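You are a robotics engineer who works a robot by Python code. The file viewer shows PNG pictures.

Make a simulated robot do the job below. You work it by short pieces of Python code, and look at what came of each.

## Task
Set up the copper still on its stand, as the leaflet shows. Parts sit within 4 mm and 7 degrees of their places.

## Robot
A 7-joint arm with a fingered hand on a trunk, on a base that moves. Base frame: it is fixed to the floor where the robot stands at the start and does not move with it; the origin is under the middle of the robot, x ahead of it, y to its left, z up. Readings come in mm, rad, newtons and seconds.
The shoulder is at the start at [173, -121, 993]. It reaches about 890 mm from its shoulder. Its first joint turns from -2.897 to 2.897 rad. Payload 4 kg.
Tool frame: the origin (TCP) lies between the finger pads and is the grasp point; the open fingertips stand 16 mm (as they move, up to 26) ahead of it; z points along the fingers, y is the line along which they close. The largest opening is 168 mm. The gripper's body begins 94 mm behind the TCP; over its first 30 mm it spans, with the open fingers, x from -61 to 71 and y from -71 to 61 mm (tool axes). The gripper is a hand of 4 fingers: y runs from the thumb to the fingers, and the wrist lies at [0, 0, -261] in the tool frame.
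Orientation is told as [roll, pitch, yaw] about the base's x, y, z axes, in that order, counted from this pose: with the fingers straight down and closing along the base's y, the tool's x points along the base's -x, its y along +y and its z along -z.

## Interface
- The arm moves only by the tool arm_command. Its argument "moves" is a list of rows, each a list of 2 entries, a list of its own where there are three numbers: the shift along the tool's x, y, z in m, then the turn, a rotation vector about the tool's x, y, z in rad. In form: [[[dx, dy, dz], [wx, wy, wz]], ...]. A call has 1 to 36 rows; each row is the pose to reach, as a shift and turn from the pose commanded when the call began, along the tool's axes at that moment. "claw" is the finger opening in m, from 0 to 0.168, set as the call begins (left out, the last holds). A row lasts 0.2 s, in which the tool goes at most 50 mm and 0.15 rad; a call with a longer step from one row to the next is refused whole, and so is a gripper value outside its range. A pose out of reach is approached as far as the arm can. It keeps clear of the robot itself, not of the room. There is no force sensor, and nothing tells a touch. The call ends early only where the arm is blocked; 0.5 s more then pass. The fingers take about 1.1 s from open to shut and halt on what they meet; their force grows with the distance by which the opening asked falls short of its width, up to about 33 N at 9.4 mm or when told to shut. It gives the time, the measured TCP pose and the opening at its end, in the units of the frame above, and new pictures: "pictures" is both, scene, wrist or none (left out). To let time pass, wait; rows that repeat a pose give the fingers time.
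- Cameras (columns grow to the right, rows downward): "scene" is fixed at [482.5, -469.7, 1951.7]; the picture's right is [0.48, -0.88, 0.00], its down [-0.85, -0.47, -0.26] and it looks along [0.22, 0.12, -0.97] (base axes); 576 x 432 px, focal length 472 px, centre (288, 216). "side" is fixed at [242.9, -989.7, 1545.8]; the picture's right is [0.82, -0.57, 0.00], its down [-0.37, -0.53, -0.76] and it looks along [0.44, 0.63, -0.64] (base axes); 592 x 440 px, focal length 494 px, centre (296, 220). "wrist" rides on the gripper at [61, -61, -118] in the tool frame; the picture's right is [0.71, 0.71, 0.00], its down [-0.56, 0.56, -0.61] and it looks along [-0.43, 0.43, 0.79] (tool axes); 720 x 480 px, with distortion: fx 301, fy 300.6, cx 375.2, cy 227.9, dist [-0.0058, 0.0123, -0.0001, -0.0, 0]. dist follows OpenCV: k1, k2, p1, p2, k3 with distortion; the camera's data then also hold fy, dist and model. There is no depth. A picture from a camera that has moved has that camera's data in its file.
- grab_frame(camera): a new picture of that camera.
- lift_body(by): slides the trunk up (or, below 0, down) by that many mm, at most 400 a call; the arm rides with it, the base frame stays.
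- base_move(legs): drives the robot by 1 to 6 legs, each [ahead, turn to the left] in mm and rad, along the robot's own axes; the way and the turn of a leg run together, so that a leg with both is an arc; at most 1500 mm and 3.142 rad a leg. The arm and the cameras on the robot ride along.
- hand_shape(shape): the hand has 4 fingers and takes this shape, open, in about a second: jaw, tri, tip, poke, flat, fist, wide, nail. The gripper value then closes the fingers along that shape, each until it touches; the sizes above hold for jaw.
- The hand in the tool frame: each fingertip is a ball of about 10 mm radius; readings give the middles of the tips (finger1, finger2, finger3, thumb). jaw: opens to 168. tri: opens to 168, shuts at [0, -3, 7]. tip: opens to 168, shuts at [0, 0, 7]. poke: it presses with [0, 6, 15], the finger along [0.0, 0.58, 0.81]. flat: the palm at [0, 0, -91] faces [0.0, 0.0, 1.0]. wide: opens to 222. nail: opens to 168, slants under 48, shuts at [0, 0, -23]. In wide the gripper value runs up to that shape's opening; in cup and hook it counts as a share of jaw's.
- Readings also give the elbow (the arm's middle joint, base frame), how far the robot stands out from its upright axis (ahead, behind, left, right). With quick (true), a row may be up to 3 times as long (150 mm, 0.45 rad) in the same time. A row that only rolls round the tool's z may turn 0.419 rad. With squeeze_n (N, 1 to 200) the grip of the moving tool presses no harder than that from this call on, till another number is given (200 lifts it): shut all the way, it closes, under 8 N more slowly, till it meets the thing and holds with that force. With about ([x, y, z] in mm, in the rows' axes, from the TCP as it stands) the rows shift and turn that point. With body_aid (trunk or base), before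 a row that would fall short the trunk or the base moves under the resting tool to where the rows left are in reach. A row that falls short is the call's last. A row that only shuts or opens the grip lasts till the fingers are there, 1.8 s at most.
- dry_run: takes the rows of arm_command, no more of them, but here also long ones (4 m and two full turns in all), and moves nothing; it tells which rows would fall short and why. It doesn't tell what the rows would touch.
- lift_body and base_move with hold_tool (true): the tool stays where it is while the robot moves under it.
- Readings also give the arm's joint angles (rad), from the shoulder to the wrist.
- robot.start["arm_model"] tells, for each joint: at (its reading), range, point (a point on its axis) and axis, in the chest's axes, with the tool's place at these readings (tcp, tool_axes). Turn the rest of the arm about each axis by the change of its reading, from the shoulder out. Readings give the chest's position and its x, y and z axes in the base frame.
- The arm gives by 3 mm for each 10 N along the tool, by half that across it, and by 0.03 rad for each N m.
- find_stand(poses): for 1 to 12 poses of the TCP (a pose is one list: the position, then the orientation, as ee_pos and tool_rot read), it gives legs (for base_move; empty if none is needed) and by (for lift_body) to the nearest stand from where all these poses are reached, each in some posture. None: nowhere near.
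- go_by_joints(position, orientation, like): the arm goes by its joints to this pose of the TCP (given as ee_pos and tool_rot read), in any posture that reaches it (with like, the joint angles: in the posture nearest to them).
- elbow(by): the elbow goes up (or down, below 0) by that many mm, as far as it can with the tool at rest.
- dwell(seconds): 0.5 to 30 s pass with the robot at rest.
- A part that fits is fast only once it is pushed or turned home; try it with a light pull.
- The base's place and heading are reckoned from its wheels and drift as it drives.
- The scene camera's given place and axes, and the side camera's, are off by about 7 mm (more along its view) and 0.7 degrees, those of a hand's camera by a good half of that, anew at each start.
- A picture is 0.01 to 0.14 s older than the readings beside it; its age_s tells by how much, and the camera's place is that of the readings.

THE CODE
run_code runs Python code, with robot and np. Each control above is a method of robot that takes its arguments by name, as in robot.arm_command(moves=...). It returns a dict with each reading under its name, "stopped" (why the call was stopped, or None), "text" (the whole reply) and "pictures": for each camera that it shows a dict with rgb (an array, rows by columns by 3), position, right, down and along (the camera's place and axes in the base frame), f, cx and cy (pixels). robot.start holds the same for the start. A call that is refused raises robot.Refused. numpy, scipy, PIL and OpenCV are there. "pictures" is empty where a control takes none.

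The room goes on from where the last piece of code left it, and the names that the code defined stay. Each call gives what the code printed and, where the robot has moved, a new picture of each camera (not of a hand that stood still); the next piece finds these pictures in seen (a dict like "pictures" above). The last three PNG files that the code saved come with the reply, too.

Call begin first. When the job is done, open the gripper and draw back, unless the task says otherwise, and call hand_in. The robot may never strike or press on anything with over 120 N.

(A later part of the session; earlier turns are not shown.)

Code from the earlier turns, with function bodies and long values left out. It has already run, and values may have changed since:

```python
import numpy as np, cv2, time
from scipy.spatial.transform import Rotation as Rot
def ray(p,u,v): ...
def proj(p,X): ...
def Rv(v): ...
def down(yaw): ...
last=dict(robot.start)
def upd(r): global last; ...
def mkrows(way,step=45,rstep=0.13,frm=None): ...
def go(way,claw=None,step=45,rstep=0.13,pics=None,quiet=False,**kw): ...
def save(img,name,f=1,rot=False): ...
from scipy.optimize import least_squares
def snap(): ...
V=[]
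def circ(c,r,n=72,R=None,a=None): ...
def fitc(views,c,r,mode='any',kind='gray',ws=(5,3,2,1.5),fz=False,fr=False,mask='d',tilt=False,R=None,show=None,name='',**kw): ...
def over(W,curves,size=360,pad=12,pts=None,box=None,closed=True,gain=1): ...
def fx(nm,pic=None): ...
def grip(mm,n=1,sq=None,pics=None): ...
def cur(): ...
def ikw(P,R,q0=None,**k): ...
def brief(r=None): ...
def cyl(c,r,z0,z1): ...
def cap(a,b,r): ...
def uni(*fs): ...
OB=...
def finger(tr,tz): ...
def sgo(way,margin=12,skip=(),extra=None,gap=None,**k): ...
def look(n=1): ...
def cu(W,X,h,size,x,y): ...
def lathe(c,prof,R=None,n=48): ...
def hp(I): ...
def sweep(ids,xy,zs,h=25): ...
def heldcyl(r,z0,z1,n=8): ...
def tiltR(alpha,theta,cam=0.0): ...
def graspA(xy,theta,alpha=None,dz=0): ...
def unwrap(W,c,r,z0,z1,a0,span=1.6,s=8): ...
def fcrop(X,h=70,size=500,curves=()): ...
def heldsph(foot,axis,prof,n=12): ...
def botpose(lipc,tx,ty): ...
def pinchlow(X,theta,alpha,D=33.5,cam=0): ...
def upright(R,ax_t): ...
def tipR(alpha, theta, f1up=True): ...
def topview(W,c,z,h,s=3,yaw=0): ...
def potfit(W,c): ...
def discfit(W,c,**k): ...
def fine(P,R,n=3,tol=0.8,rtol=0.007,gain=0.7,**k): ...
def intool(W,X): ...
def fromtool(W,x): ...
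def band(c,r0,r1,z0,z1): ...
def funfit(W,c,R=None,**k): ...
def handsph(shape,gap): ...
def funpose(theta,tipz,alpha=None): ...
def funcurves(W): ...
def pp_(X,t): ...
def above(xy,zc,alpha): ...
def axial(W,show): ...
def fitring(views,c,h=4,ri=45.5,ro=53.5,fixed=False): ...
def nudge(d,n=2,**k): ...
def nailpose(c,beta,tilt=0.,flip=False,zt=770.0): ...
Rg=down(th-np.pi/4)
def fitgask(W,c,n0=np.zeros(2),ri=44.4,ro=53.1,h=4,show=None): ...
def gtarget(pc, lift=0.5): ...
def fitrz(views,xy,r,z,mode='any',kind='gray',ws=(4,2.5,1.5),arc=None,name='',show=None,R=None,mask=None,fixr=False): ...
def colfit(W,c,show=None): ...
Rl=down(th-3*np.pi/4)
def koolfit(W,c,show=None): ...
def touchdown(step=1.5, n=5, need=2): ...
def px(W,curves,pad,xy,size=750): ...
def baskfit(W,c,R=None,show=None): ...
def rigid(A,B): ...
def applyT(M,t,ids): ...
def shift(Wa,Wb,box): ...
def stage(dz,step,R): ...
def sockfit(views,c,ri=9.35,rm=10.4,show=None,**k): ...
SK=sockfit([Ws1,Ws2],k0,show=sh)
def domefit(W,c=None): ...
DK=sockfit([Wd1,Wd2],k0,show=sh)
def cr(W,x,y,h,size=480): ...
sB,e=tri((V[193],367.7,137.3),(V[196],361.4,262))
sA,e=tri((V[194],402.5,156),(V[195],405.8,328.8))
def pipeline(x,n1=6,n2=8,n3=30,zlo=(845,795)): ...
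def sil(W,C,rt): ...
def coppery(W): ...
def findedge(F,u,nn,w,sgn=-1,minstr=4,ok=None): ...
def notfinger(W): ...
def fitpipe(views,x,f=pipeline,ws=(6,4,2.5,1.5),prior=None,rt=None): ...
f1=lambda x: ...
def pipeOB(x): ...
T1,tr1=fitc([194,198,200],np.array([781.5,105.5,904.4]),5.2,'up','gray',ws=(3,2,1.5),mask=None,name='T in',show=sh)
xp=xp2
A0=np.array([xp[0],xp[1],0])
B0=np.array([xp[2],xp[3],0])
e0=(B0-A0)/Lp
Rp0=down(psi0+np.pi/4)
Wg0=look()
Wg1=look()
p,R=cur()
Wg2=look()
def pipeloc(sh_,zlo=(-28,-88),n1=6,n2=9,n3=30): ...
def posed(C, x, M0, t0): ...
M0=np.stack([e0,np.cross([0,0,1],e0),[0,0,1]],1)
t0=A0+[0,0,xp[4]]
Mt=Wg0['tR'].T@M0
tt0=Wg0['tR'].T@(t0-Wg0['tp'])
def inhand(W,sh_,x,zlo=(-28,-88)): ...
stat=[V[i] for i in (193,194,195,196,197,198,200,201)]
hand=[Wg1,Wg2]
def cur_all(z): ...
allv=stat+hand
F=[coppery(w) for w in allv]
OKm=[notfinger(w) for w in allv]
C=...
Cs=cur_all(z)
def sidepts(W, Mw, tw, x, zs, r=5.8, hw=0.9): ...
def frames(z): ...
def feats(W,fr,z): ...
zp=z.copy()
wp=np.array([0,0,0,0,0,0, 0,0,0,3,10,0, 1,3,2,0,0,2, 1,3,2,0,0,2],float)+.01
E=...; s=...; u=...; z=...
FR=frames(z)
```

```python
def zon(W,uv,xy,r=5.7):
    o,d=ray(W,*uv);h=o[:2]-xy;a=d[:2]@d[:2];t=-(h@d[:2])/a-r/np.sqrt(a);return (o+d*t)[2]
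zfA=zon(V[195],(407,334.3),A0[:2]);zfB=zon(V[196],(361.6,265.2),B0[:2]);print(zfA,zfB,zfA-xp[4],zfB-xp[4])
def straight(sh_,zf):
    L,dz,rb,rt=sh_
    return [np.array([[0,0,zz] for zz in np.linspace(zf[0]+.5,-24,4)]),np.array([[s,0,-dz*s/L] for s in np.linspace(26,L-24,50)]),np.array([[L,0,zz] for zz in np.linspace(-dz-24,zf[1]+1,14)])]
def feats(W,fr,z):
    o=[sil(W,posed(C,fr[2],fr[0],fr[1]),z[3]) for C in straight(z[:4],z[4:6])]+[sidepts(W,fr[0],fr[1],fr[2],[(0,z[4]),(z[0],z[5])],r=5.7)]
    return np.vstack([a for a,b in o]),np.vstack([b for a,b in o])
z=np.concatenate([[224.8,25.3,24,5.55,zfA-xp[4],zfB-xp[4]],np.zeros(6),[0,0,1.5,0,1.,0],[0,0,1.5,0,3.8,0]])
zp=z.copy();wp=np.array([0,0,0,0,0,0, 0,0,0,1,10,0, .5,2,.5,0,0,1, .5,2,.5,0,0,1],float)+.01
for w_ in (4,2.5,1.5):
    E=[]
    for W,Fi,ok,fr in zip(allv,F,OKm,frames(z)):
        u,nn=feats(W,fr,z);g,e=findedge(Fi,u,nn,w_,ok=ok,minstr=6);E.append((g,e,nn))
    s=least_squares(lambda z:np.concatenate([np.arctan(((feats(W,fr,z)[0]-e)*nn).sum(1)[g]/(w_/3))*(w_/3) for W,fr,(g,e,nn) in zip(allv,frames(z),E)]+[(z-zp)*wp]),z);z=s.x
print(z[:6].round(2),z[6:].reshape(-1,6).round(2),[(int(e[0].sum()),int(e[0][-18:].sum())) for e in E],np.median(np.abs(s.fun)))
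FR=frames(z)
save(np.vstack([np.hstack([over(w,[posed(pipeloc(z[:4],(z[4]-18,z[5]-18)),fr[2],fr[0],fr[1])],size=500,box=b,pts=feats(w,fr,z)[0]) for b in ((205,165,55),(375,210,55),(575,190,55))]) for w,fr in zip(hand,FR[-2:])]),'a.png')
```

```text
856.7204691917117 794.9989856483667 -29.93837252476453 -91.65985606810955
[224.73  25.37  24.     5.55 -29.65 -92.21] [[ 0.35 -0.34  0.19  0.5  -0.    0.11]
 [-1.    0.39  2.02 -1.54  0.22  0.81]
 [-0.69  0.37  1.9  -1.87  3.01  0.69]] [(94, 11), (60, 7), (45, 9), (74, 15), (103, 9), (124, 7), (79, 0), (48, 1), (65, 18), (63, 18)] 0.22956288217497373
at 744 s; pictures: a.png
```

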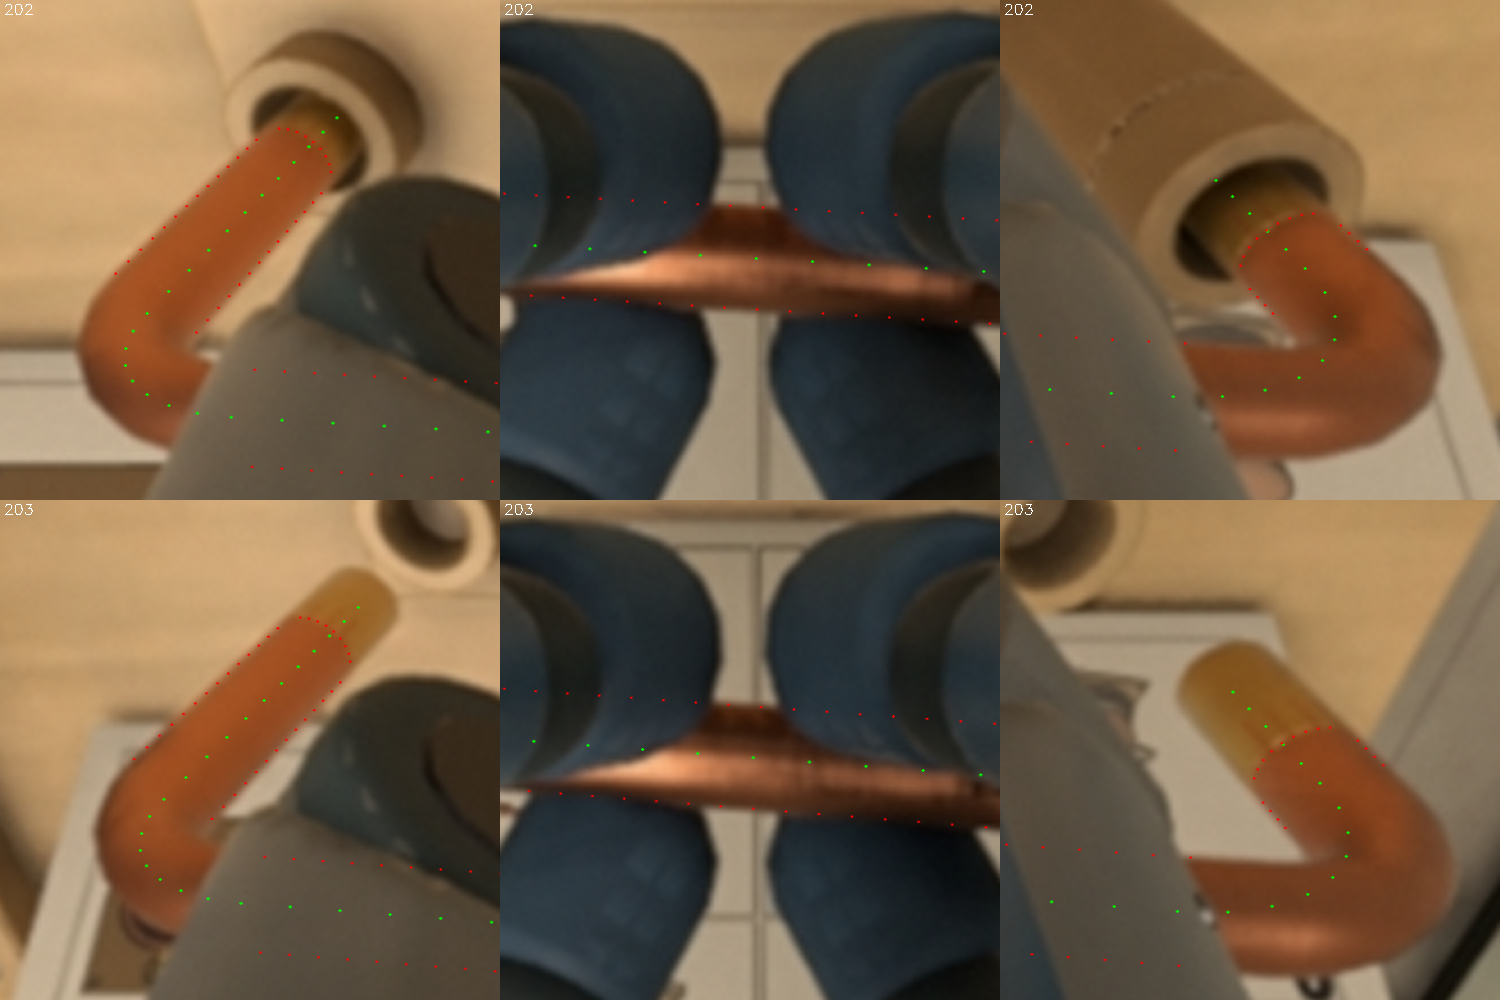

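```python
ZS=z[:6].copy();xh=z[18:24].copy();TL=19
def pipehand(W,x0,show=False,ws=(3,2,1.5)):
    x=x0.copy();Fi=coppery(W);ok=notfinger(W);Mw,tw=W['tR']@Mt,W['tp']+W['tR']@tt0
    for w_ in ws:
        u,nn=feats(W,(Mw,tw,x),ZS);g,e=findedge(Fi,u,nn,w_,ok=ok,minstr=6)
        s=least_squares(lambda x:np.concatenate([np.arctan(((feats(W,(Mw,tw,x),ZS)[0]-e)*nn).sum(1)[g]/(w_/3))*(w_/3),(x-xh0)*[.5,2,.7,.1,0,1]]),x);x=s.x
    tips=posed(np.array([[0,0,ZS[4]-TL],[ZS[0],0,ZS[5]-TL]]),x,Mw,tw)
    print(' inhand',x.round(2),'n',g.sum(),'med %.2f'%np.median(np.abs(s.fun)),'tips',tips.round(1).tolist())
    return x,tips
xh0=xh.copy()
xh,tips=pipehand(Wg2,xh)
tipT=np.array([intool(Wg2,t) for t in tips]);print(tipT)
PS=np.array([[*intool(Wg2,c),6] for c in inhand(Wg2,ZS[:4],xh,zlo=(ZS[4]-TL+6,ZS[5]-TL+6))]+[[*intool(Wg2,c),9] for c in posed(np.array([[60,0,8.],[60,0,0]]),xh,Wg2['tR']@Mt,Wg2['tp']+Wg2['tR']@tt0)])
OB['pipe']=uni(cyl(sA,12.5,760,850),cyl(sB,12.5,760,786))
def pipetarget(tipT,DK,SK,tilt=0.0):
    # tool pose that puts the tips' mid over the sockets' mid, tips' line along the sockets' line, tip B at its socket's mouth level
    R=down(0);d=R@(tipT[1]-tipT[0]);yaw=np.arctan2(*(SK-DK)[[1,0]])-np.arctan2(d[1],d[0]);R=down(yaw)
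    P=(DK+SK)/2-R@tipT.mean(0);P[2]=SK[2]-(R@tipT[1])[2]
    return P,R
Pf,Rq=pipetarget(tipT,DK,SK);print(Pf,Pf+Rq@tipT[0]-DK,Pf+Rq@tipT[1]-SK)
way=[(np.array([740,45,1000]),Rp0,20),(np.array([700,-180,1120]),Rq,25),(np.array([735,-400,Pf[2]+25]),Rq,25),(Pf+[0,0,25],Rq,18),(Pf+[0,0,25],Rq,18)]
sgo(way,extra=PS,skip=('table',))
W=look();xh,tips=pipehand(W,xh)
C=fx('side');u=proj(C,(DK+SK)/2+[0,0,20])[0]
save(over(C,[],size=1000,box=(*u,70)),'b.png')
save(np.hstack([over(W,[circ(t,5.7),circ(k,9.35),circ(k,11.8)],size=700,box=b) for t,k,b in ((tips[1],SK,(228,130,45)),(tips[0],DK,(555,165,55)))]),'a.png')
```

```text
inhand [-0.64  0.43  1.88 -2.09  3.05  0.77] n 63 med 0.02 tips [[776.2, 167.3, 897.9], [795.8, -54.5, 828.5]]
[[ 82.143  79.748  37.509]
 [-75.606 -77.261 107.36 ]]
[ 857.236 -392.383 1132.566] [ 0.012 -0.116  6.874] [-0.012  0.116  0.   ]
clear [(22.2, 'coil', 'held'), (32.1, 'dome', 'held'), (48.8, 'pipe', 'held'), (49.2, 'cooler', 'held')] ikerr 0.0
t 751.3 W [ 859.1 -393.3 1157.4] rpy [-0.006  0.003 -0.684] gap 20.8 q [0.265, -0.101, 0.412, 0.983, -0.014, 1.752, -0.937] chestz 1106.2 stop None
 inhand [-0.92  0.38  2.02 -0.87  5.55  0.42] n 58 med 0.18 tips [[846.2, -278.9, 1122.7], [869.4, -498.6, 1047.7]]
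at 752 s; pictures: scene, wrist, side, b.png, a.png
```

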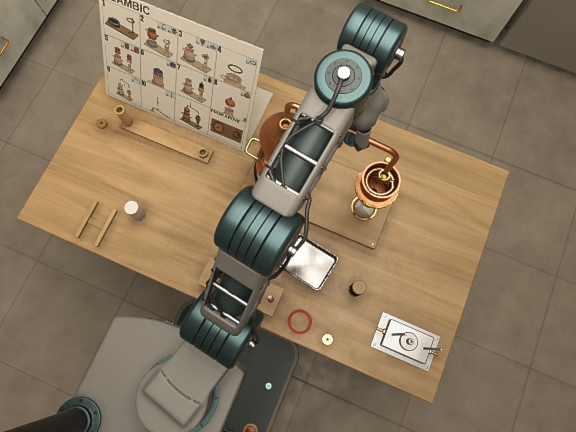

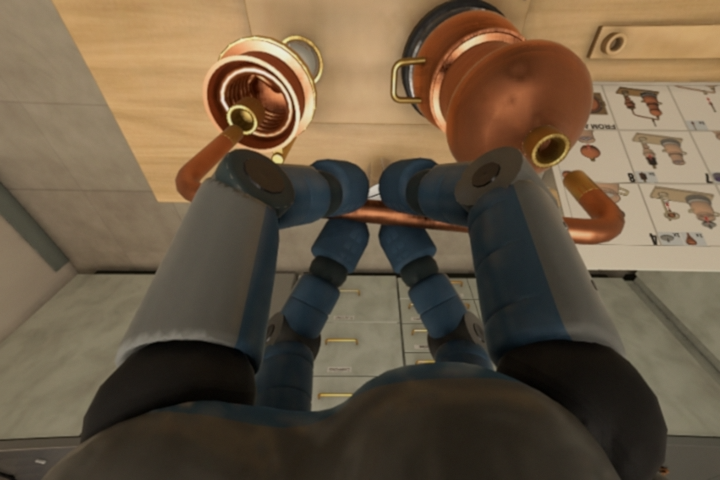

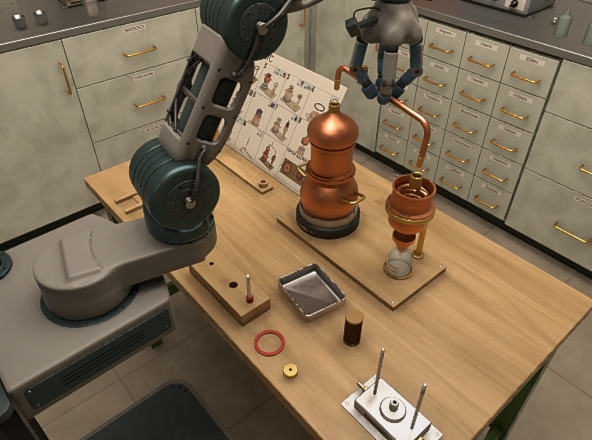

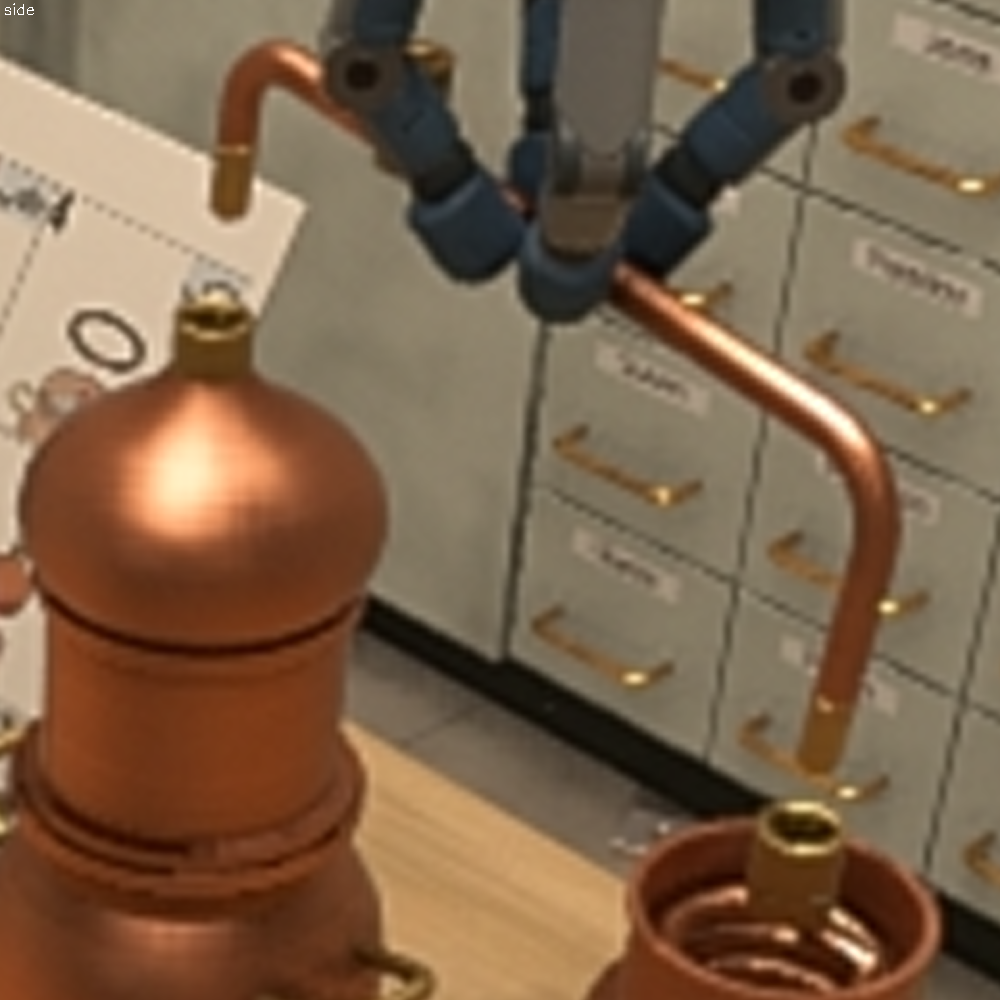

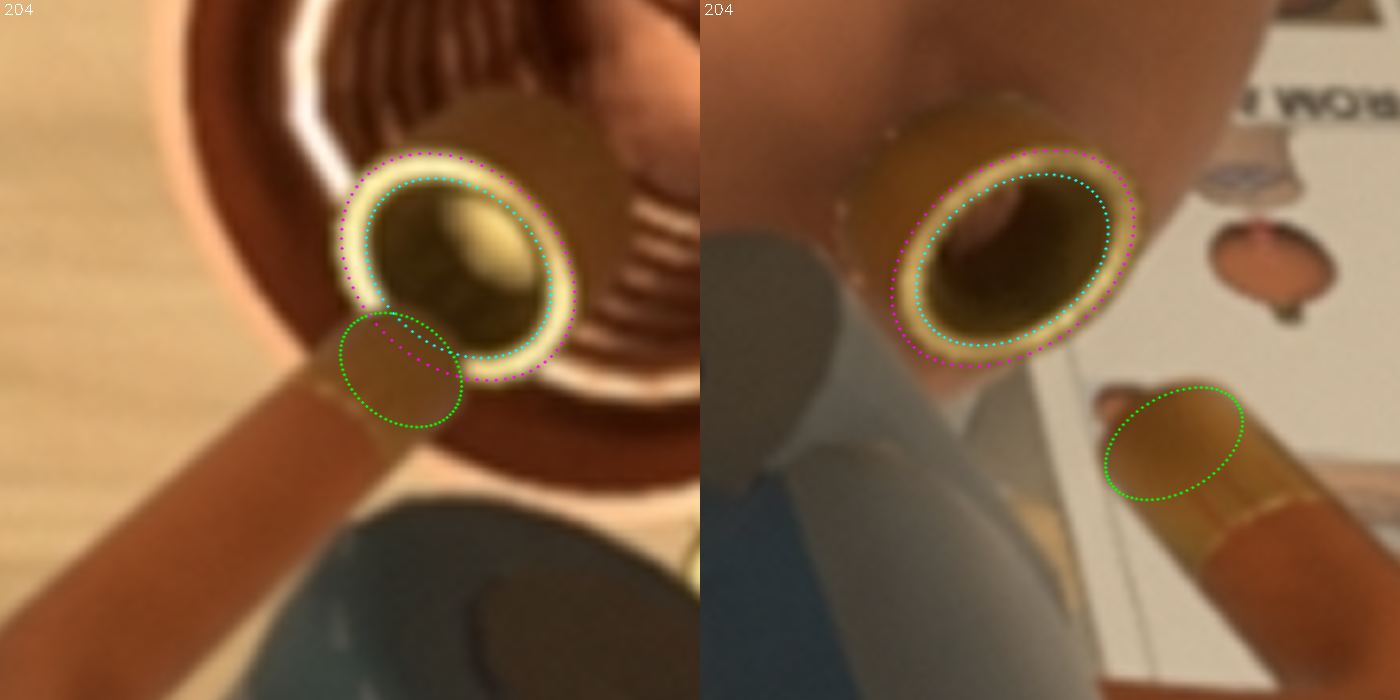

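```python
def pipegoal(xh,DK,SK,h):
    e=(SK-DK)*[1,1,0];e/=np.linalg.norm(e);Md=np.stack([e,np.cross([0,0,1],e),[0,0,1]],1)
    Rin=Mt@Rv(xh[3:6]/100);R=Md@Rin.T
    tT=posed(np.array([[0,0,ZS[4]-TL],[ZS[0],0,ZS[5]-TL]]),xh,Mt,tt0)
    return (DK+SK)/2+[0,0,h]-R@tT.mean(0),R
def both(W):
    a=fitc([W],DK,9.35,'up','gray',ws=(3,2,1.5),fr=True,fz=True,mask=None,name=' dome',arc=('near',2.0))[0]
    b=fitc([W],SK,9.35,'up','gray',ws=(3,2,1.5),fr=True,fz=True,mask=None,name=' coil',arc=('near',2.0))[0]
    return a,b
DK1,SK1=both(W)
xa=xh.copy();xa[4]+=0.5
Pg,Rgo=pipegoal(xa,(DK1+DK)/2,(SK1+SK)/2,10);print(Pg,Rot.from_matrix(Rgo@Rq.T).as_rotvec())
way=[(Pg+[0,0,6],Rgo,8),(Pg,Rgo,6),(Pg,Rgo,6)]
print(robot.dry_run(moves=mkrows(way,45,.03))['text'][:60], ikw(Pg,Rgo))
go(way,rstep=.03,squeeze_n=10)
W=snap();xh0=xh.copy();xh,tips=pipehand(W,xh);DK1,SK1=both(W);print('A',(tips[0]-DK1).round(1),'B',(tips[1]-SK1).round(1),last['fingertips'])
def pshow(W,tips):
    C=fx('side');uA=proj(C,DK)[0];uB=proj(C,SK)[0]
    top=np.hstack([over(W,[circ(t,5.7),circ(k,9.35)],size=600,box=b) for t,k,b in ((tips[1],SK,(228,130,45)),(tips[0],DK,(555,165,55)))])
    bot=np.hstack([over(C,[],size=600,box=(uB[0]+1,uB[1]-8,22)),over(C,[],size=600,box=(uA[0],uA[1]-8,22))])
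    save(np.vstack([top,bot]),'a.png')
pshow(W,tips)
```

```text
dome c [ 843.43 -277.99 1088.18] r 9.35  n [57] med px 0.15
 coil c [ 866.99 -500.16 1025.21] r 9.35  n [57] med px 0.12
[ 855.25  -390.185 1139.102] [-0.061 -0.018 -0.003]
every row is in reach
fingertips at the last pose, as now be (array([ 0.912, -0.963,  0.707,  0.569, -0.22 ,  1.863, -0.522]), np.float64(0.0029164362555759568))
t 753.0 W [ 855.4 -388.8 1139.2] rpy [-0.031 -0.054 -0.686] gap 19.4 q [0.258, -0.028, 0.386, 1.08, -0.628, 1.663, -0.387] chestz 1106.2 stop None
 inhand [-0.93  0.4   1.45 -0.22  5.97  0.28] n 60 med 0.08 tips [[844.0, -276.2, 1097.8], [867.9, -499.6, 1034.9]]
 dome c [ 843.37 -278.21 1088.18] r 9.35  n [57] med px 0.14
 coil c [ 866.72 -499.53 1025.21] r 9.35  n [57] med px 0.09
A [0.6 2.  9.6] B [ 1.2 -0.   9.7] [[17.6, 0.2, 5.4], [-0.2, 17.7, 5.4], [-16.7, -0.6, 5.9], [0.3, -16.7, 6.2]]
at 753 s; pictures: scene, wrist, side, a.png
```

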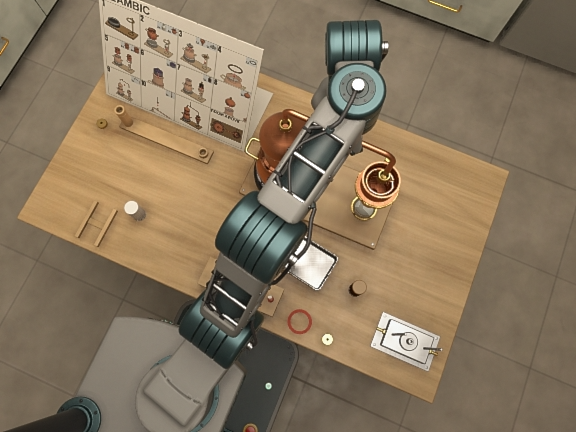

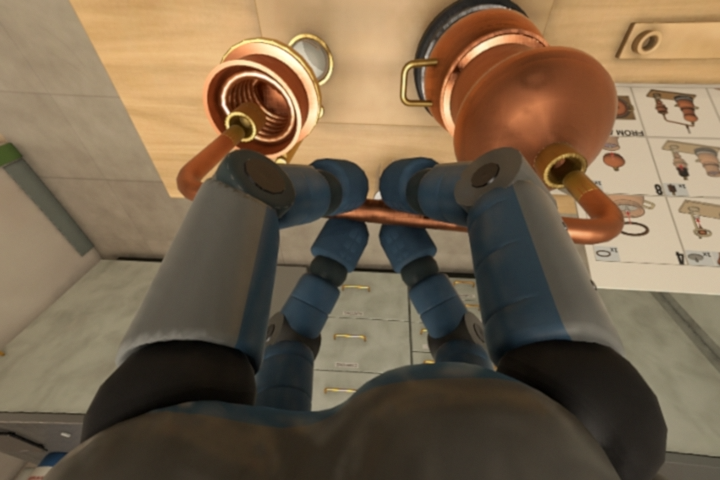

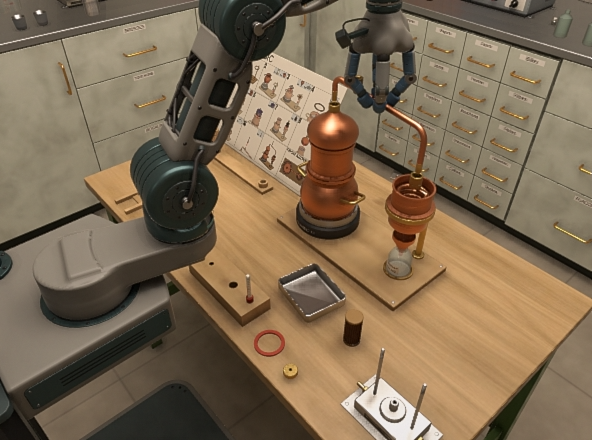

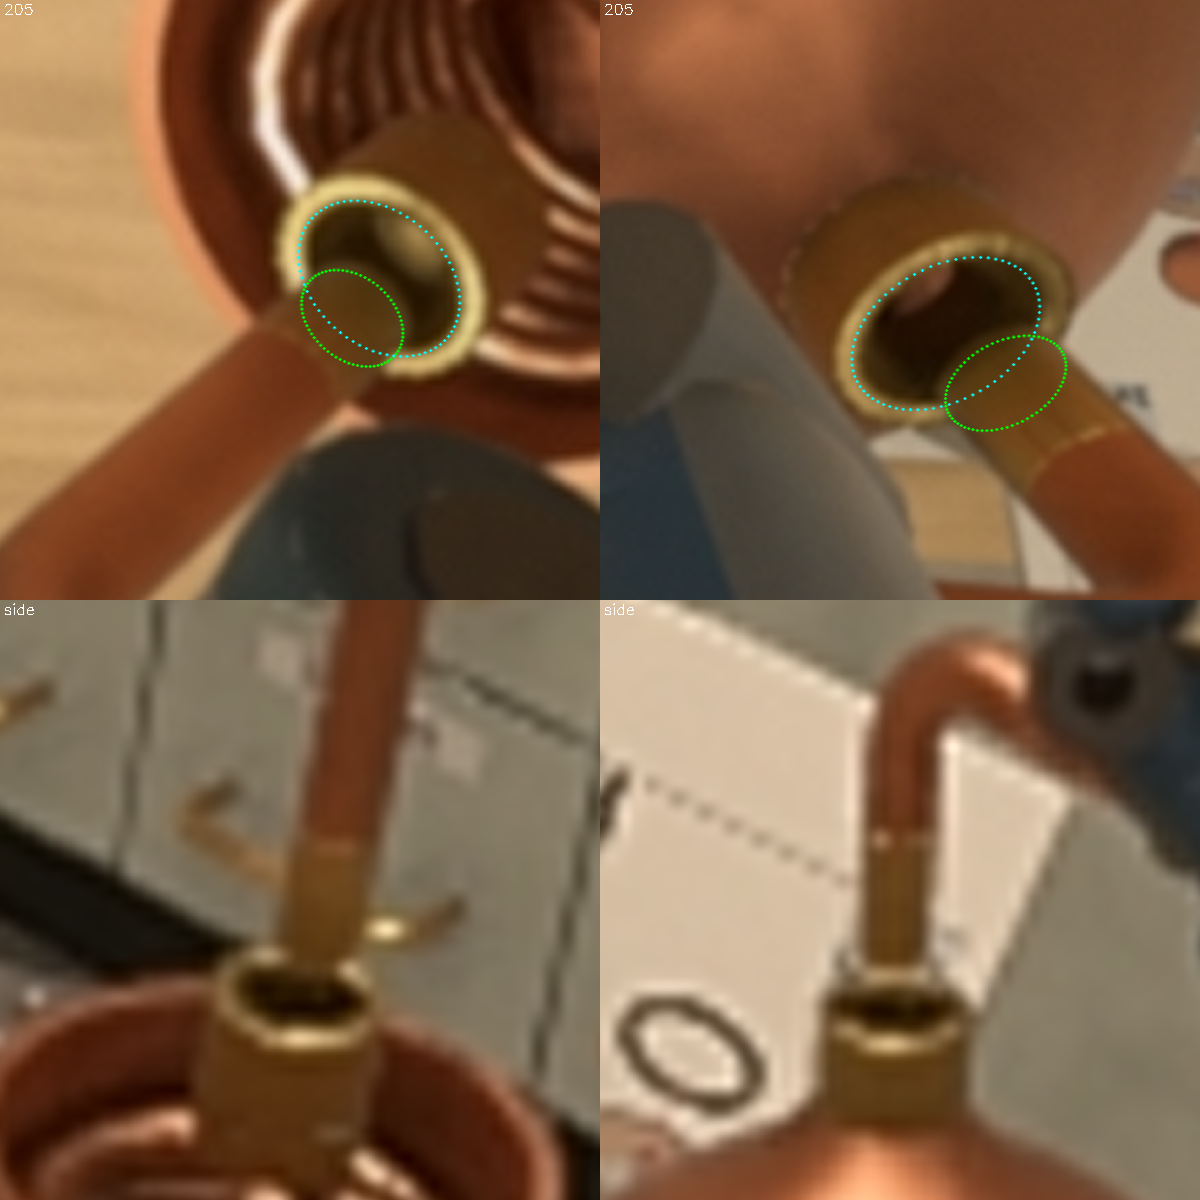

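```python
nudge([-1.2,-0.8,0],2);print(cur()[0])
def pstat():
    global xh,xh0,tips,W
    W=snap();xh0=xh.copy();xh,tips=pipehand(W,xh);a,b=both(W);print('A',(tips[0]-a).round(1),'B',(tips[1]-b).round(1),'tcp',cur()[0].round(1),'chest',last['chest position'][2])
pstat()
eA=(tips[0]-DK1)[:2];eB=(tips[1]-SK1)[:2]
if max(np.linalg.norm(eA),np.linalg.norm(eB))<2.6:
    r=upd(robot.lift_body(by=-13));brief(r);pstat()
pshow(W,tips)
```

```text
[ 854.642 -390.443 1138.914]
 inhand [-0.99  0.4   1.52  0.06  6.24  0.13] n 58 med 0.04 tips [[843.7, -277.6, 1097.9], [867.4, -500.8, 1034.3]]
 dome c [ 843.49 -278.24 1088.18] r 9.35  n [56] med px 0.17
 coil c [ 866.87 -500.03 1025.21] r 9.35  n [57] med px 0.08
A [0.2 0.6 9.7] B [ 0.5 -0.8  9.1] tcp [ 854.6 -390.4 1138.9] chest 1106.2
t 754.9 W [ 855.2 -391.7 1126.5] rpy [-0.031 -0.054 -0.688] gap 20.0 q [0.262, -0.024, 0.384, 1.086, -0.651, 1.66, -0.37] chestz 1093.9 stop None
 inhand [-0.84  0.33  1.58 -0.17  7.61 -0.01] n 55 med 0.04 tips [[844.1, -278.2, 1086.8], [867.1, -500.6, 1020.2]]
 dome c [ 844.49 -278.41 1088.18] r 9.35  n [57] med px 0.21
 coil c [ 867.66 -500.68 1025.21] r 9.35  n [57] med px 0.05
A [-0.3  0.2 -1.3] B [-0.6  0.1 -5. ] tcp [ 855.2 -391.7 1126.5] chest 1093.9
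at 755 s; pictures: scene, wrist, side, a.png
```

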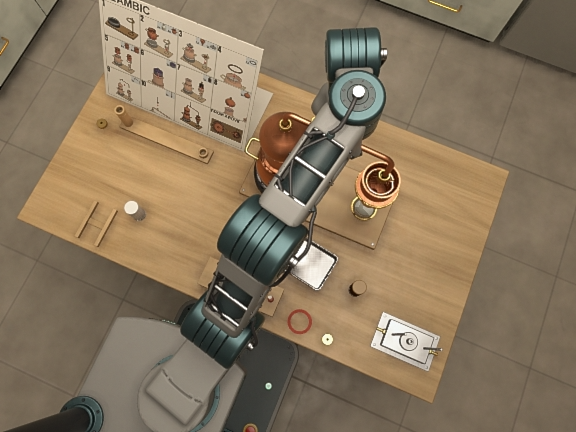

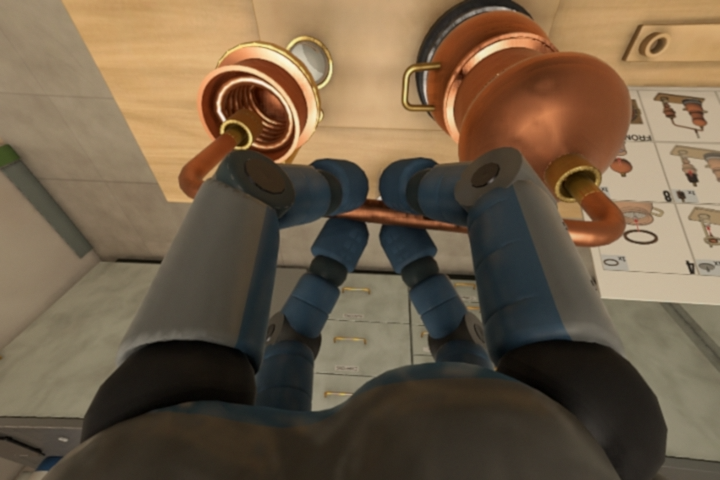

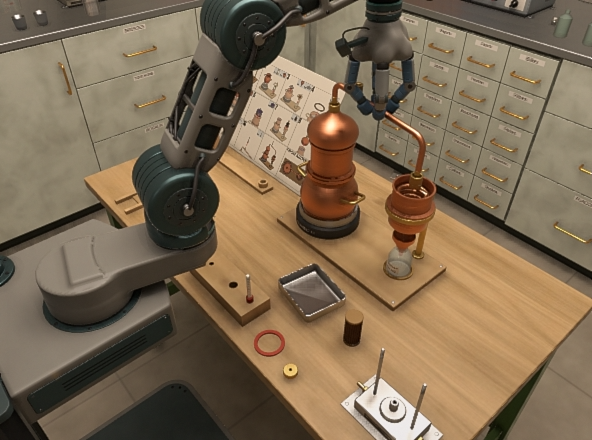

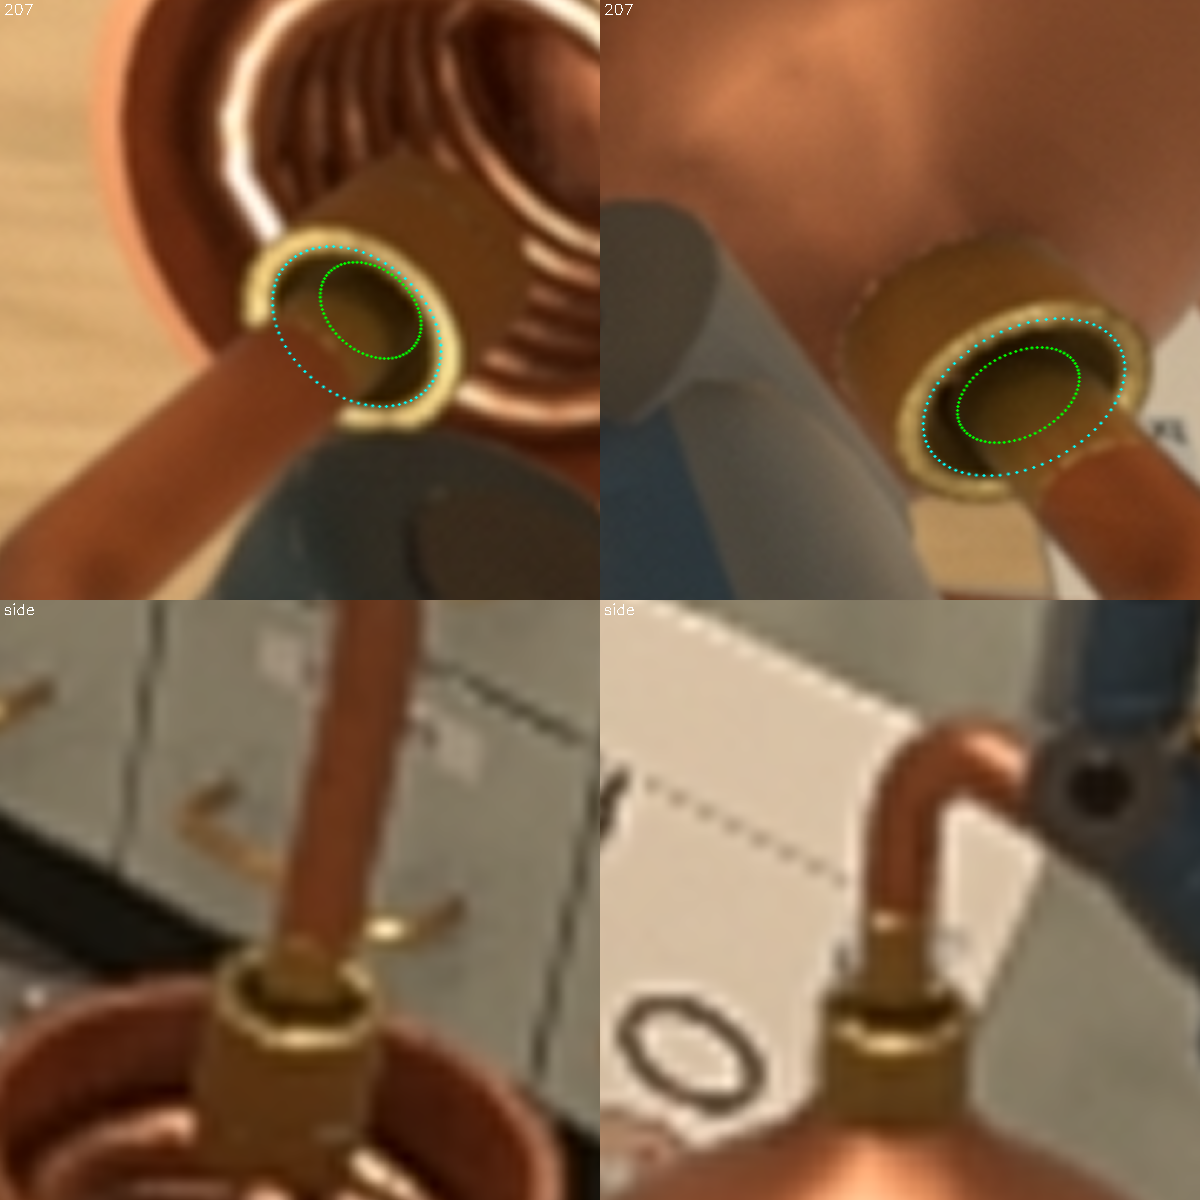

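```python
off0=cur()[0][2]-last['chest position'][2]
for d in (7,4,3):
    r=upd(robot.lift_body(by=-d));pstat();lag=cur()[0][2]-last['chest position'][2]-off0;print('  lag',round(lag,1),r['stopped'])
    if lag>2.2: break
pshow(W,tips)
```

```text
inhand [-0.92  0.47  1.43 -0.6   6.92 -0.02] n 58 med 0.06 tips [[843.7, -277.2, 1079.0], [866.5, -500.1, 1014.0]]
 dome c [ 843.54 -277.96 1088.18] r 9.35  n [56] med px 0.23
 coil c [ 866.91 -500.02 1025.21] r 9.35  n [57] med px 0.07
A [ 0.1  0.7 -9.1] B [ -0.5  -0.1 -11.2] tcp [ 854.6 -390.7 1119.3] chest 1089.4
  lag -2.7 None
 inhand [-1.09  0.49  1.99  0.02  5.52 -0.05] n 58 med 0.09 tips [[843.6, -278.3, 1075.8], [867.0, -502.2, 1014.5]]
 dome c [ 844.33 -278.68 1088.18] r 9.35  n [57] med px 0.25
 coil c [ 867.37 -501.76 1025.21] r 9.35  n [51] med px 0.07
A [ -0.7   0.4 -12.4] B [ -0.3  -0.4 -10.7] tcp [ 854.3 -390.8 1117.3] chest 1081.5
  lag 3.2 None
at 757 s; pictures: scene, wrist, side, a.png
```

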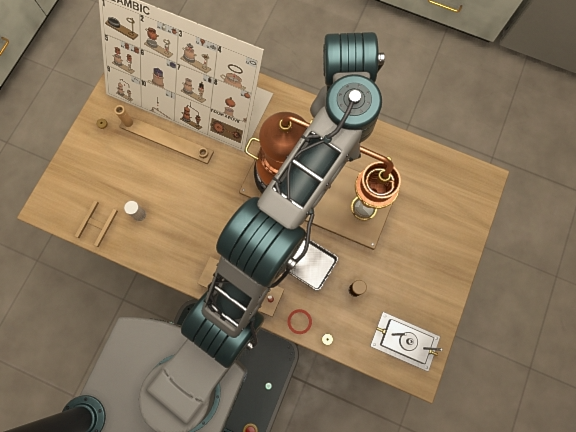

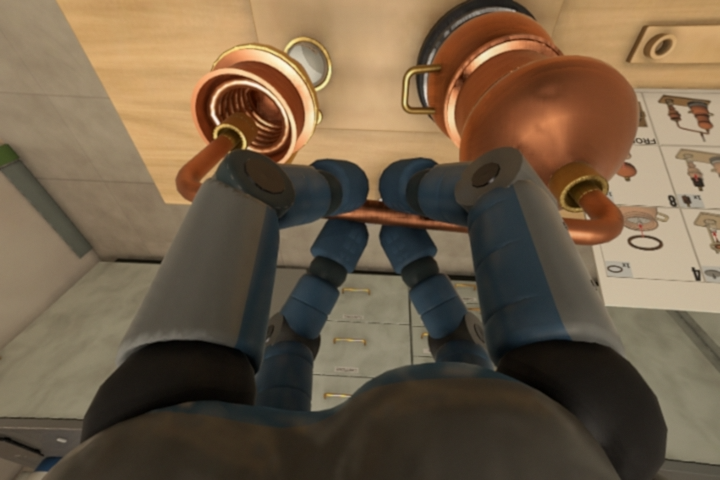

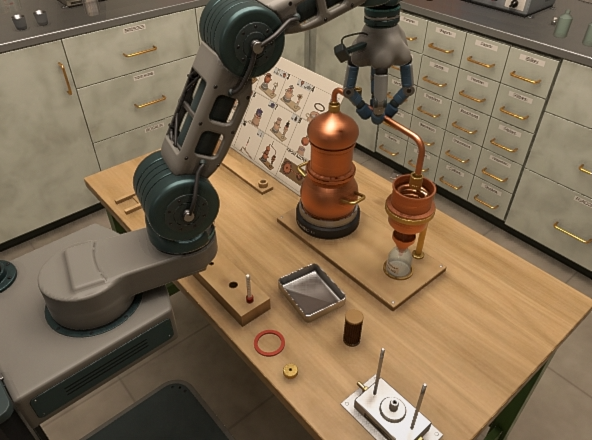

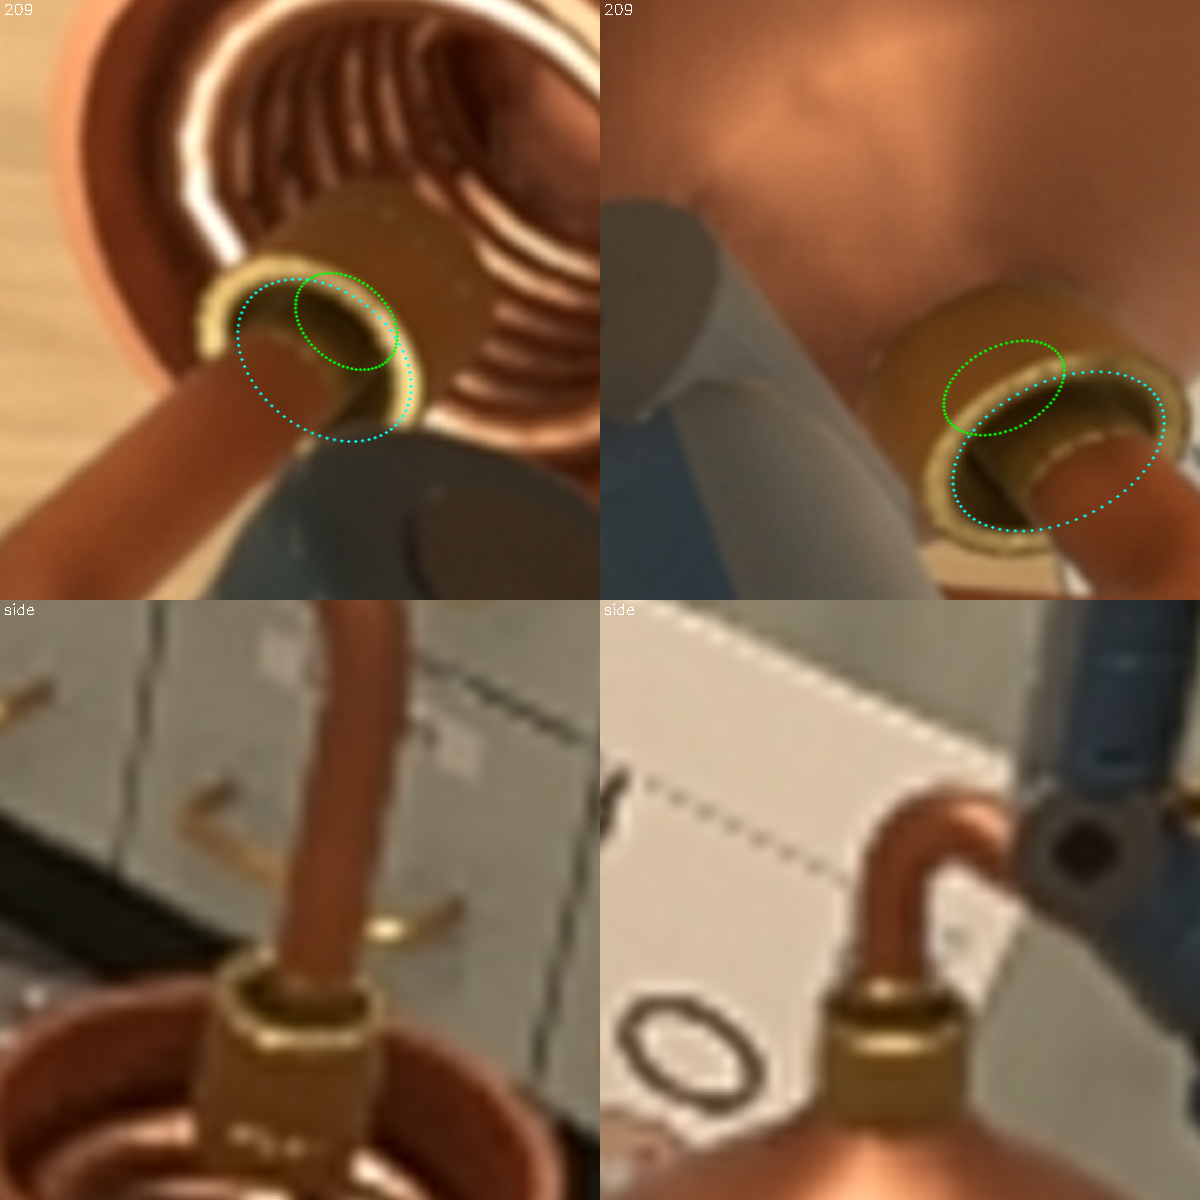

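```python
r=upd(robot.lift_body(by=-2));pstat()
r=upd(robot.lift_body(by=3.5));print(cur()[0])
Wbefore=snap()
grip(44,4)
Wafter=snap();print(last['fingertips'])
p,R=cur()
go([(p+[0,0,45],R,8)])
W=look()
C=fx('side');uA=proj(C,DK)[0];uB=proj(C,SK)[0]
save(np.vstack([np.hstack([over(C,[],size=600,box=(uB[0]+1,uB[1]-8,22)),over(C,[],size=600,box=(uA[0],uA[1]-8,22))])]),'a.png')
```

```text
inhand [-1.1   0.54  2.37  0.18  5.48 -0.14] n 59 med 0.08 tips [[842.8, -278.0, 1075.5], [866.5, -501.9, 1014.4]]
 dome c [ 843.38 -278.66 1088.18] r 9.35  n [57] med px 0.17
 coil c [ 866.9  -501.43 1025.21] r 9.35  n [50] med px 0.07
A [ -0.6   0.7 -12.7] B [ -0.4  -0.4 -10.8] tcp [ 853.7 -391.  1116.9] chest 1081.5
[ 854.442 -390.59  1117.712]
[[32.5, 0.1, 6.6], [-0.1, 32.6, 7.1], [-31.6, 0.3, 7.2], [0.2, -32.1, 6.8]]
t 761.8 W [ 854.1 -390.7 1160.5] rpy [-0.03  -0.052 -0.685] gap 44.0 q [0.23, -0.054, 0.396, 0.902, -0.223, 1.824, -0.744] chestz 1081.4 stop None
at 762 s; pictures: scene, wrist, side, a.png
```

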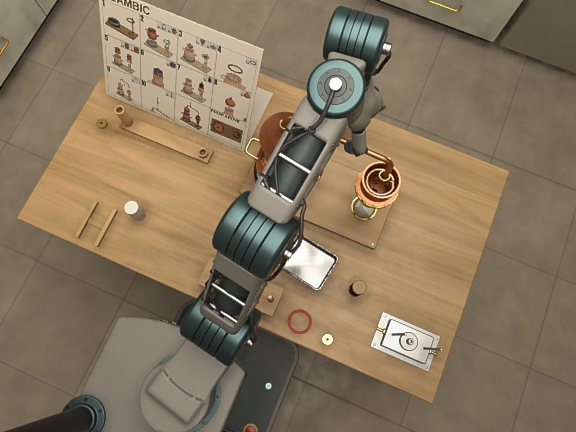

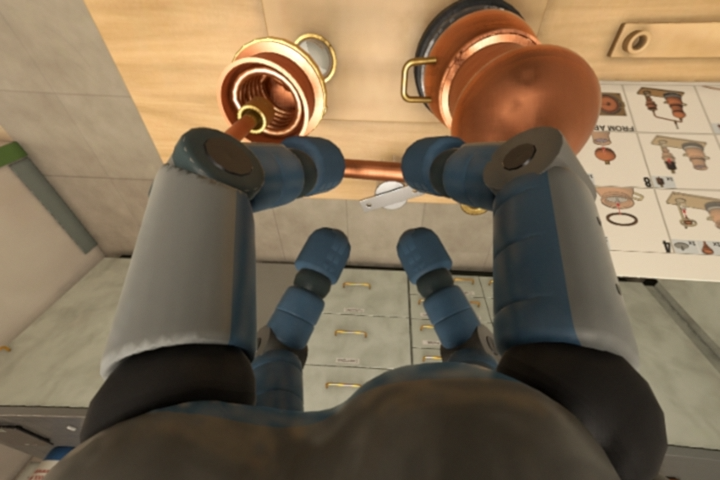

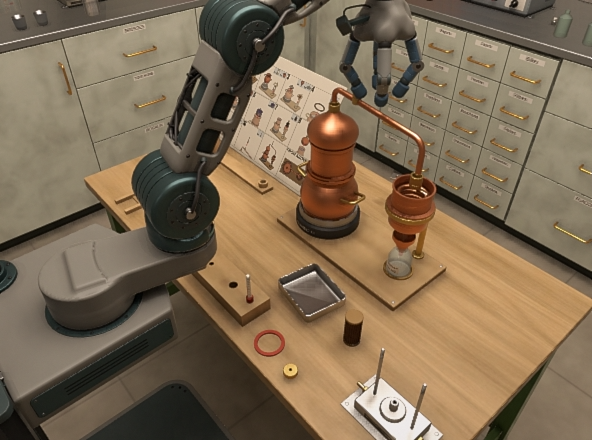

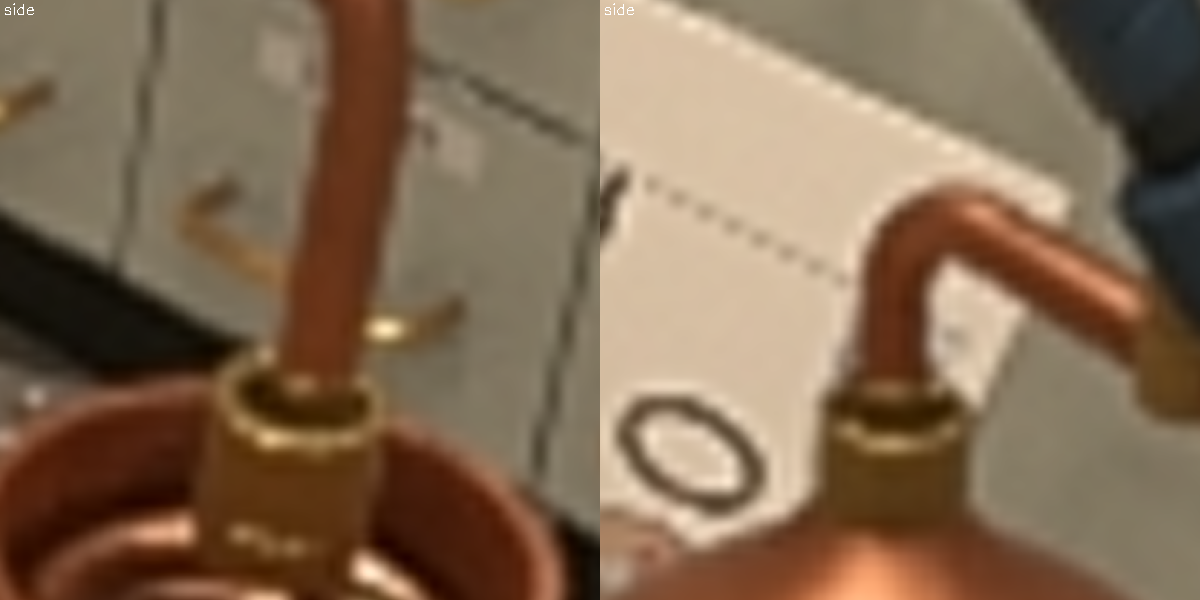

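```python
r=upd(robot.lift_body(by=26));brief(r)
eS=(SK-DK)*[1,1,0];eS/=np.linalg.norm(eS)
Md=np.stack([eS,np.cross([0,0,1],eS),[0,0,1]],1);td=np.array([843.2,-277.9,1075.7-(ZS[4]-TL)])
Cp=posed(pipeloc(ZS[:4],(ZS[4]-TL,ZS[5]-TL),n3=40),np.zeros(6),Md,td)
Tp=posed(np.array([[60.0,0,T1[2]-xp[4]]]),np.zeros(6),Md,td)[0];print(Tp)
OB['pipe2']=uni(lambda X:np.min(np.linalg.norm(X[:,None]-Cp[None],axis=2),1)-5.6,cyl(Tp,9,Tp[2]-32,Tp[2]))
grip(110,1)
sgo([(np.array([845,-345,1185]),Rg)])
Wt1=look()
sgo([(np.array([845,-338,1185]),Rl)])
Wt2=look()
sh=[]
for w in (Wt1,Wt2): fitc([w],Tp,5.07,'up','gray',ws=(4,3,2,1.5),fr=True,fz=True,mask=None,name='T in')
TS,r_=fitc([Wt1,Wt2],Tp,5.07,'up','gray',ws=(4,3,2,1.5),mask=None,name='T in',show=sh)
save(np.hstack([over(w,[Cp,circ(TS,5.07)],size=750,box=(375,200,200)) for w in (Wt1,Wt2)]),'a.png')
```

```text
t 763.1 W [ 854.7 -391.3 1183.4] rpy [-0.032 -0.053 -0.686] gap 44.0 q [0.232, -0.058, 0.4, 0.894, -0.222, 1.829, -0.745] chestz 1103.6 stop None
[ 849.468 -337.572 1142.011]
clear [(39.2, 'pipe2', 'tip2'), (86.3, 'dome', 'tip2'), (158.4, 'coil', 'tip4'), (162.0, 'column', 'tip1')] ikerr 0.0
t 765.0 W [ 843.4 -345.4 1184.6] rpy [-0.007  0.    -0.688] gap 111.0 q [0.19, -0.113, 0.37, 0.934, -0.023, 1.843, -0.836] chestz 1103.7 stop None
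clear [(45.2, 'pipe2', 'tip1'), (80.2, 'dome', 'tip1'), (159.2, 'column', 'tip1'), (161.5, 'coil', 'tip3')] ikerr 0.0
t 768.3 W [ 845.5 -337.9 1184.9] rpy [-0.008  0.005 -2.258] gap 111.0 q [-0.016, 0.159, 0.386, 0.908, 0.03, 1.852, 0.616] chestz 1103.7 stop None
T in c [ 849.22 -337.56 1142.01] r 5.07  n [90] med px 0.11
T in c [ 849.11 -337.44 1142.01] r 5.21  n [90] med px 0.07
T in c [ 849.17 -337.51 1141.98] r 5.18  n [90, 90] med px 0.09
at 769 s; pictures: scene, wrist, side, a.png
```

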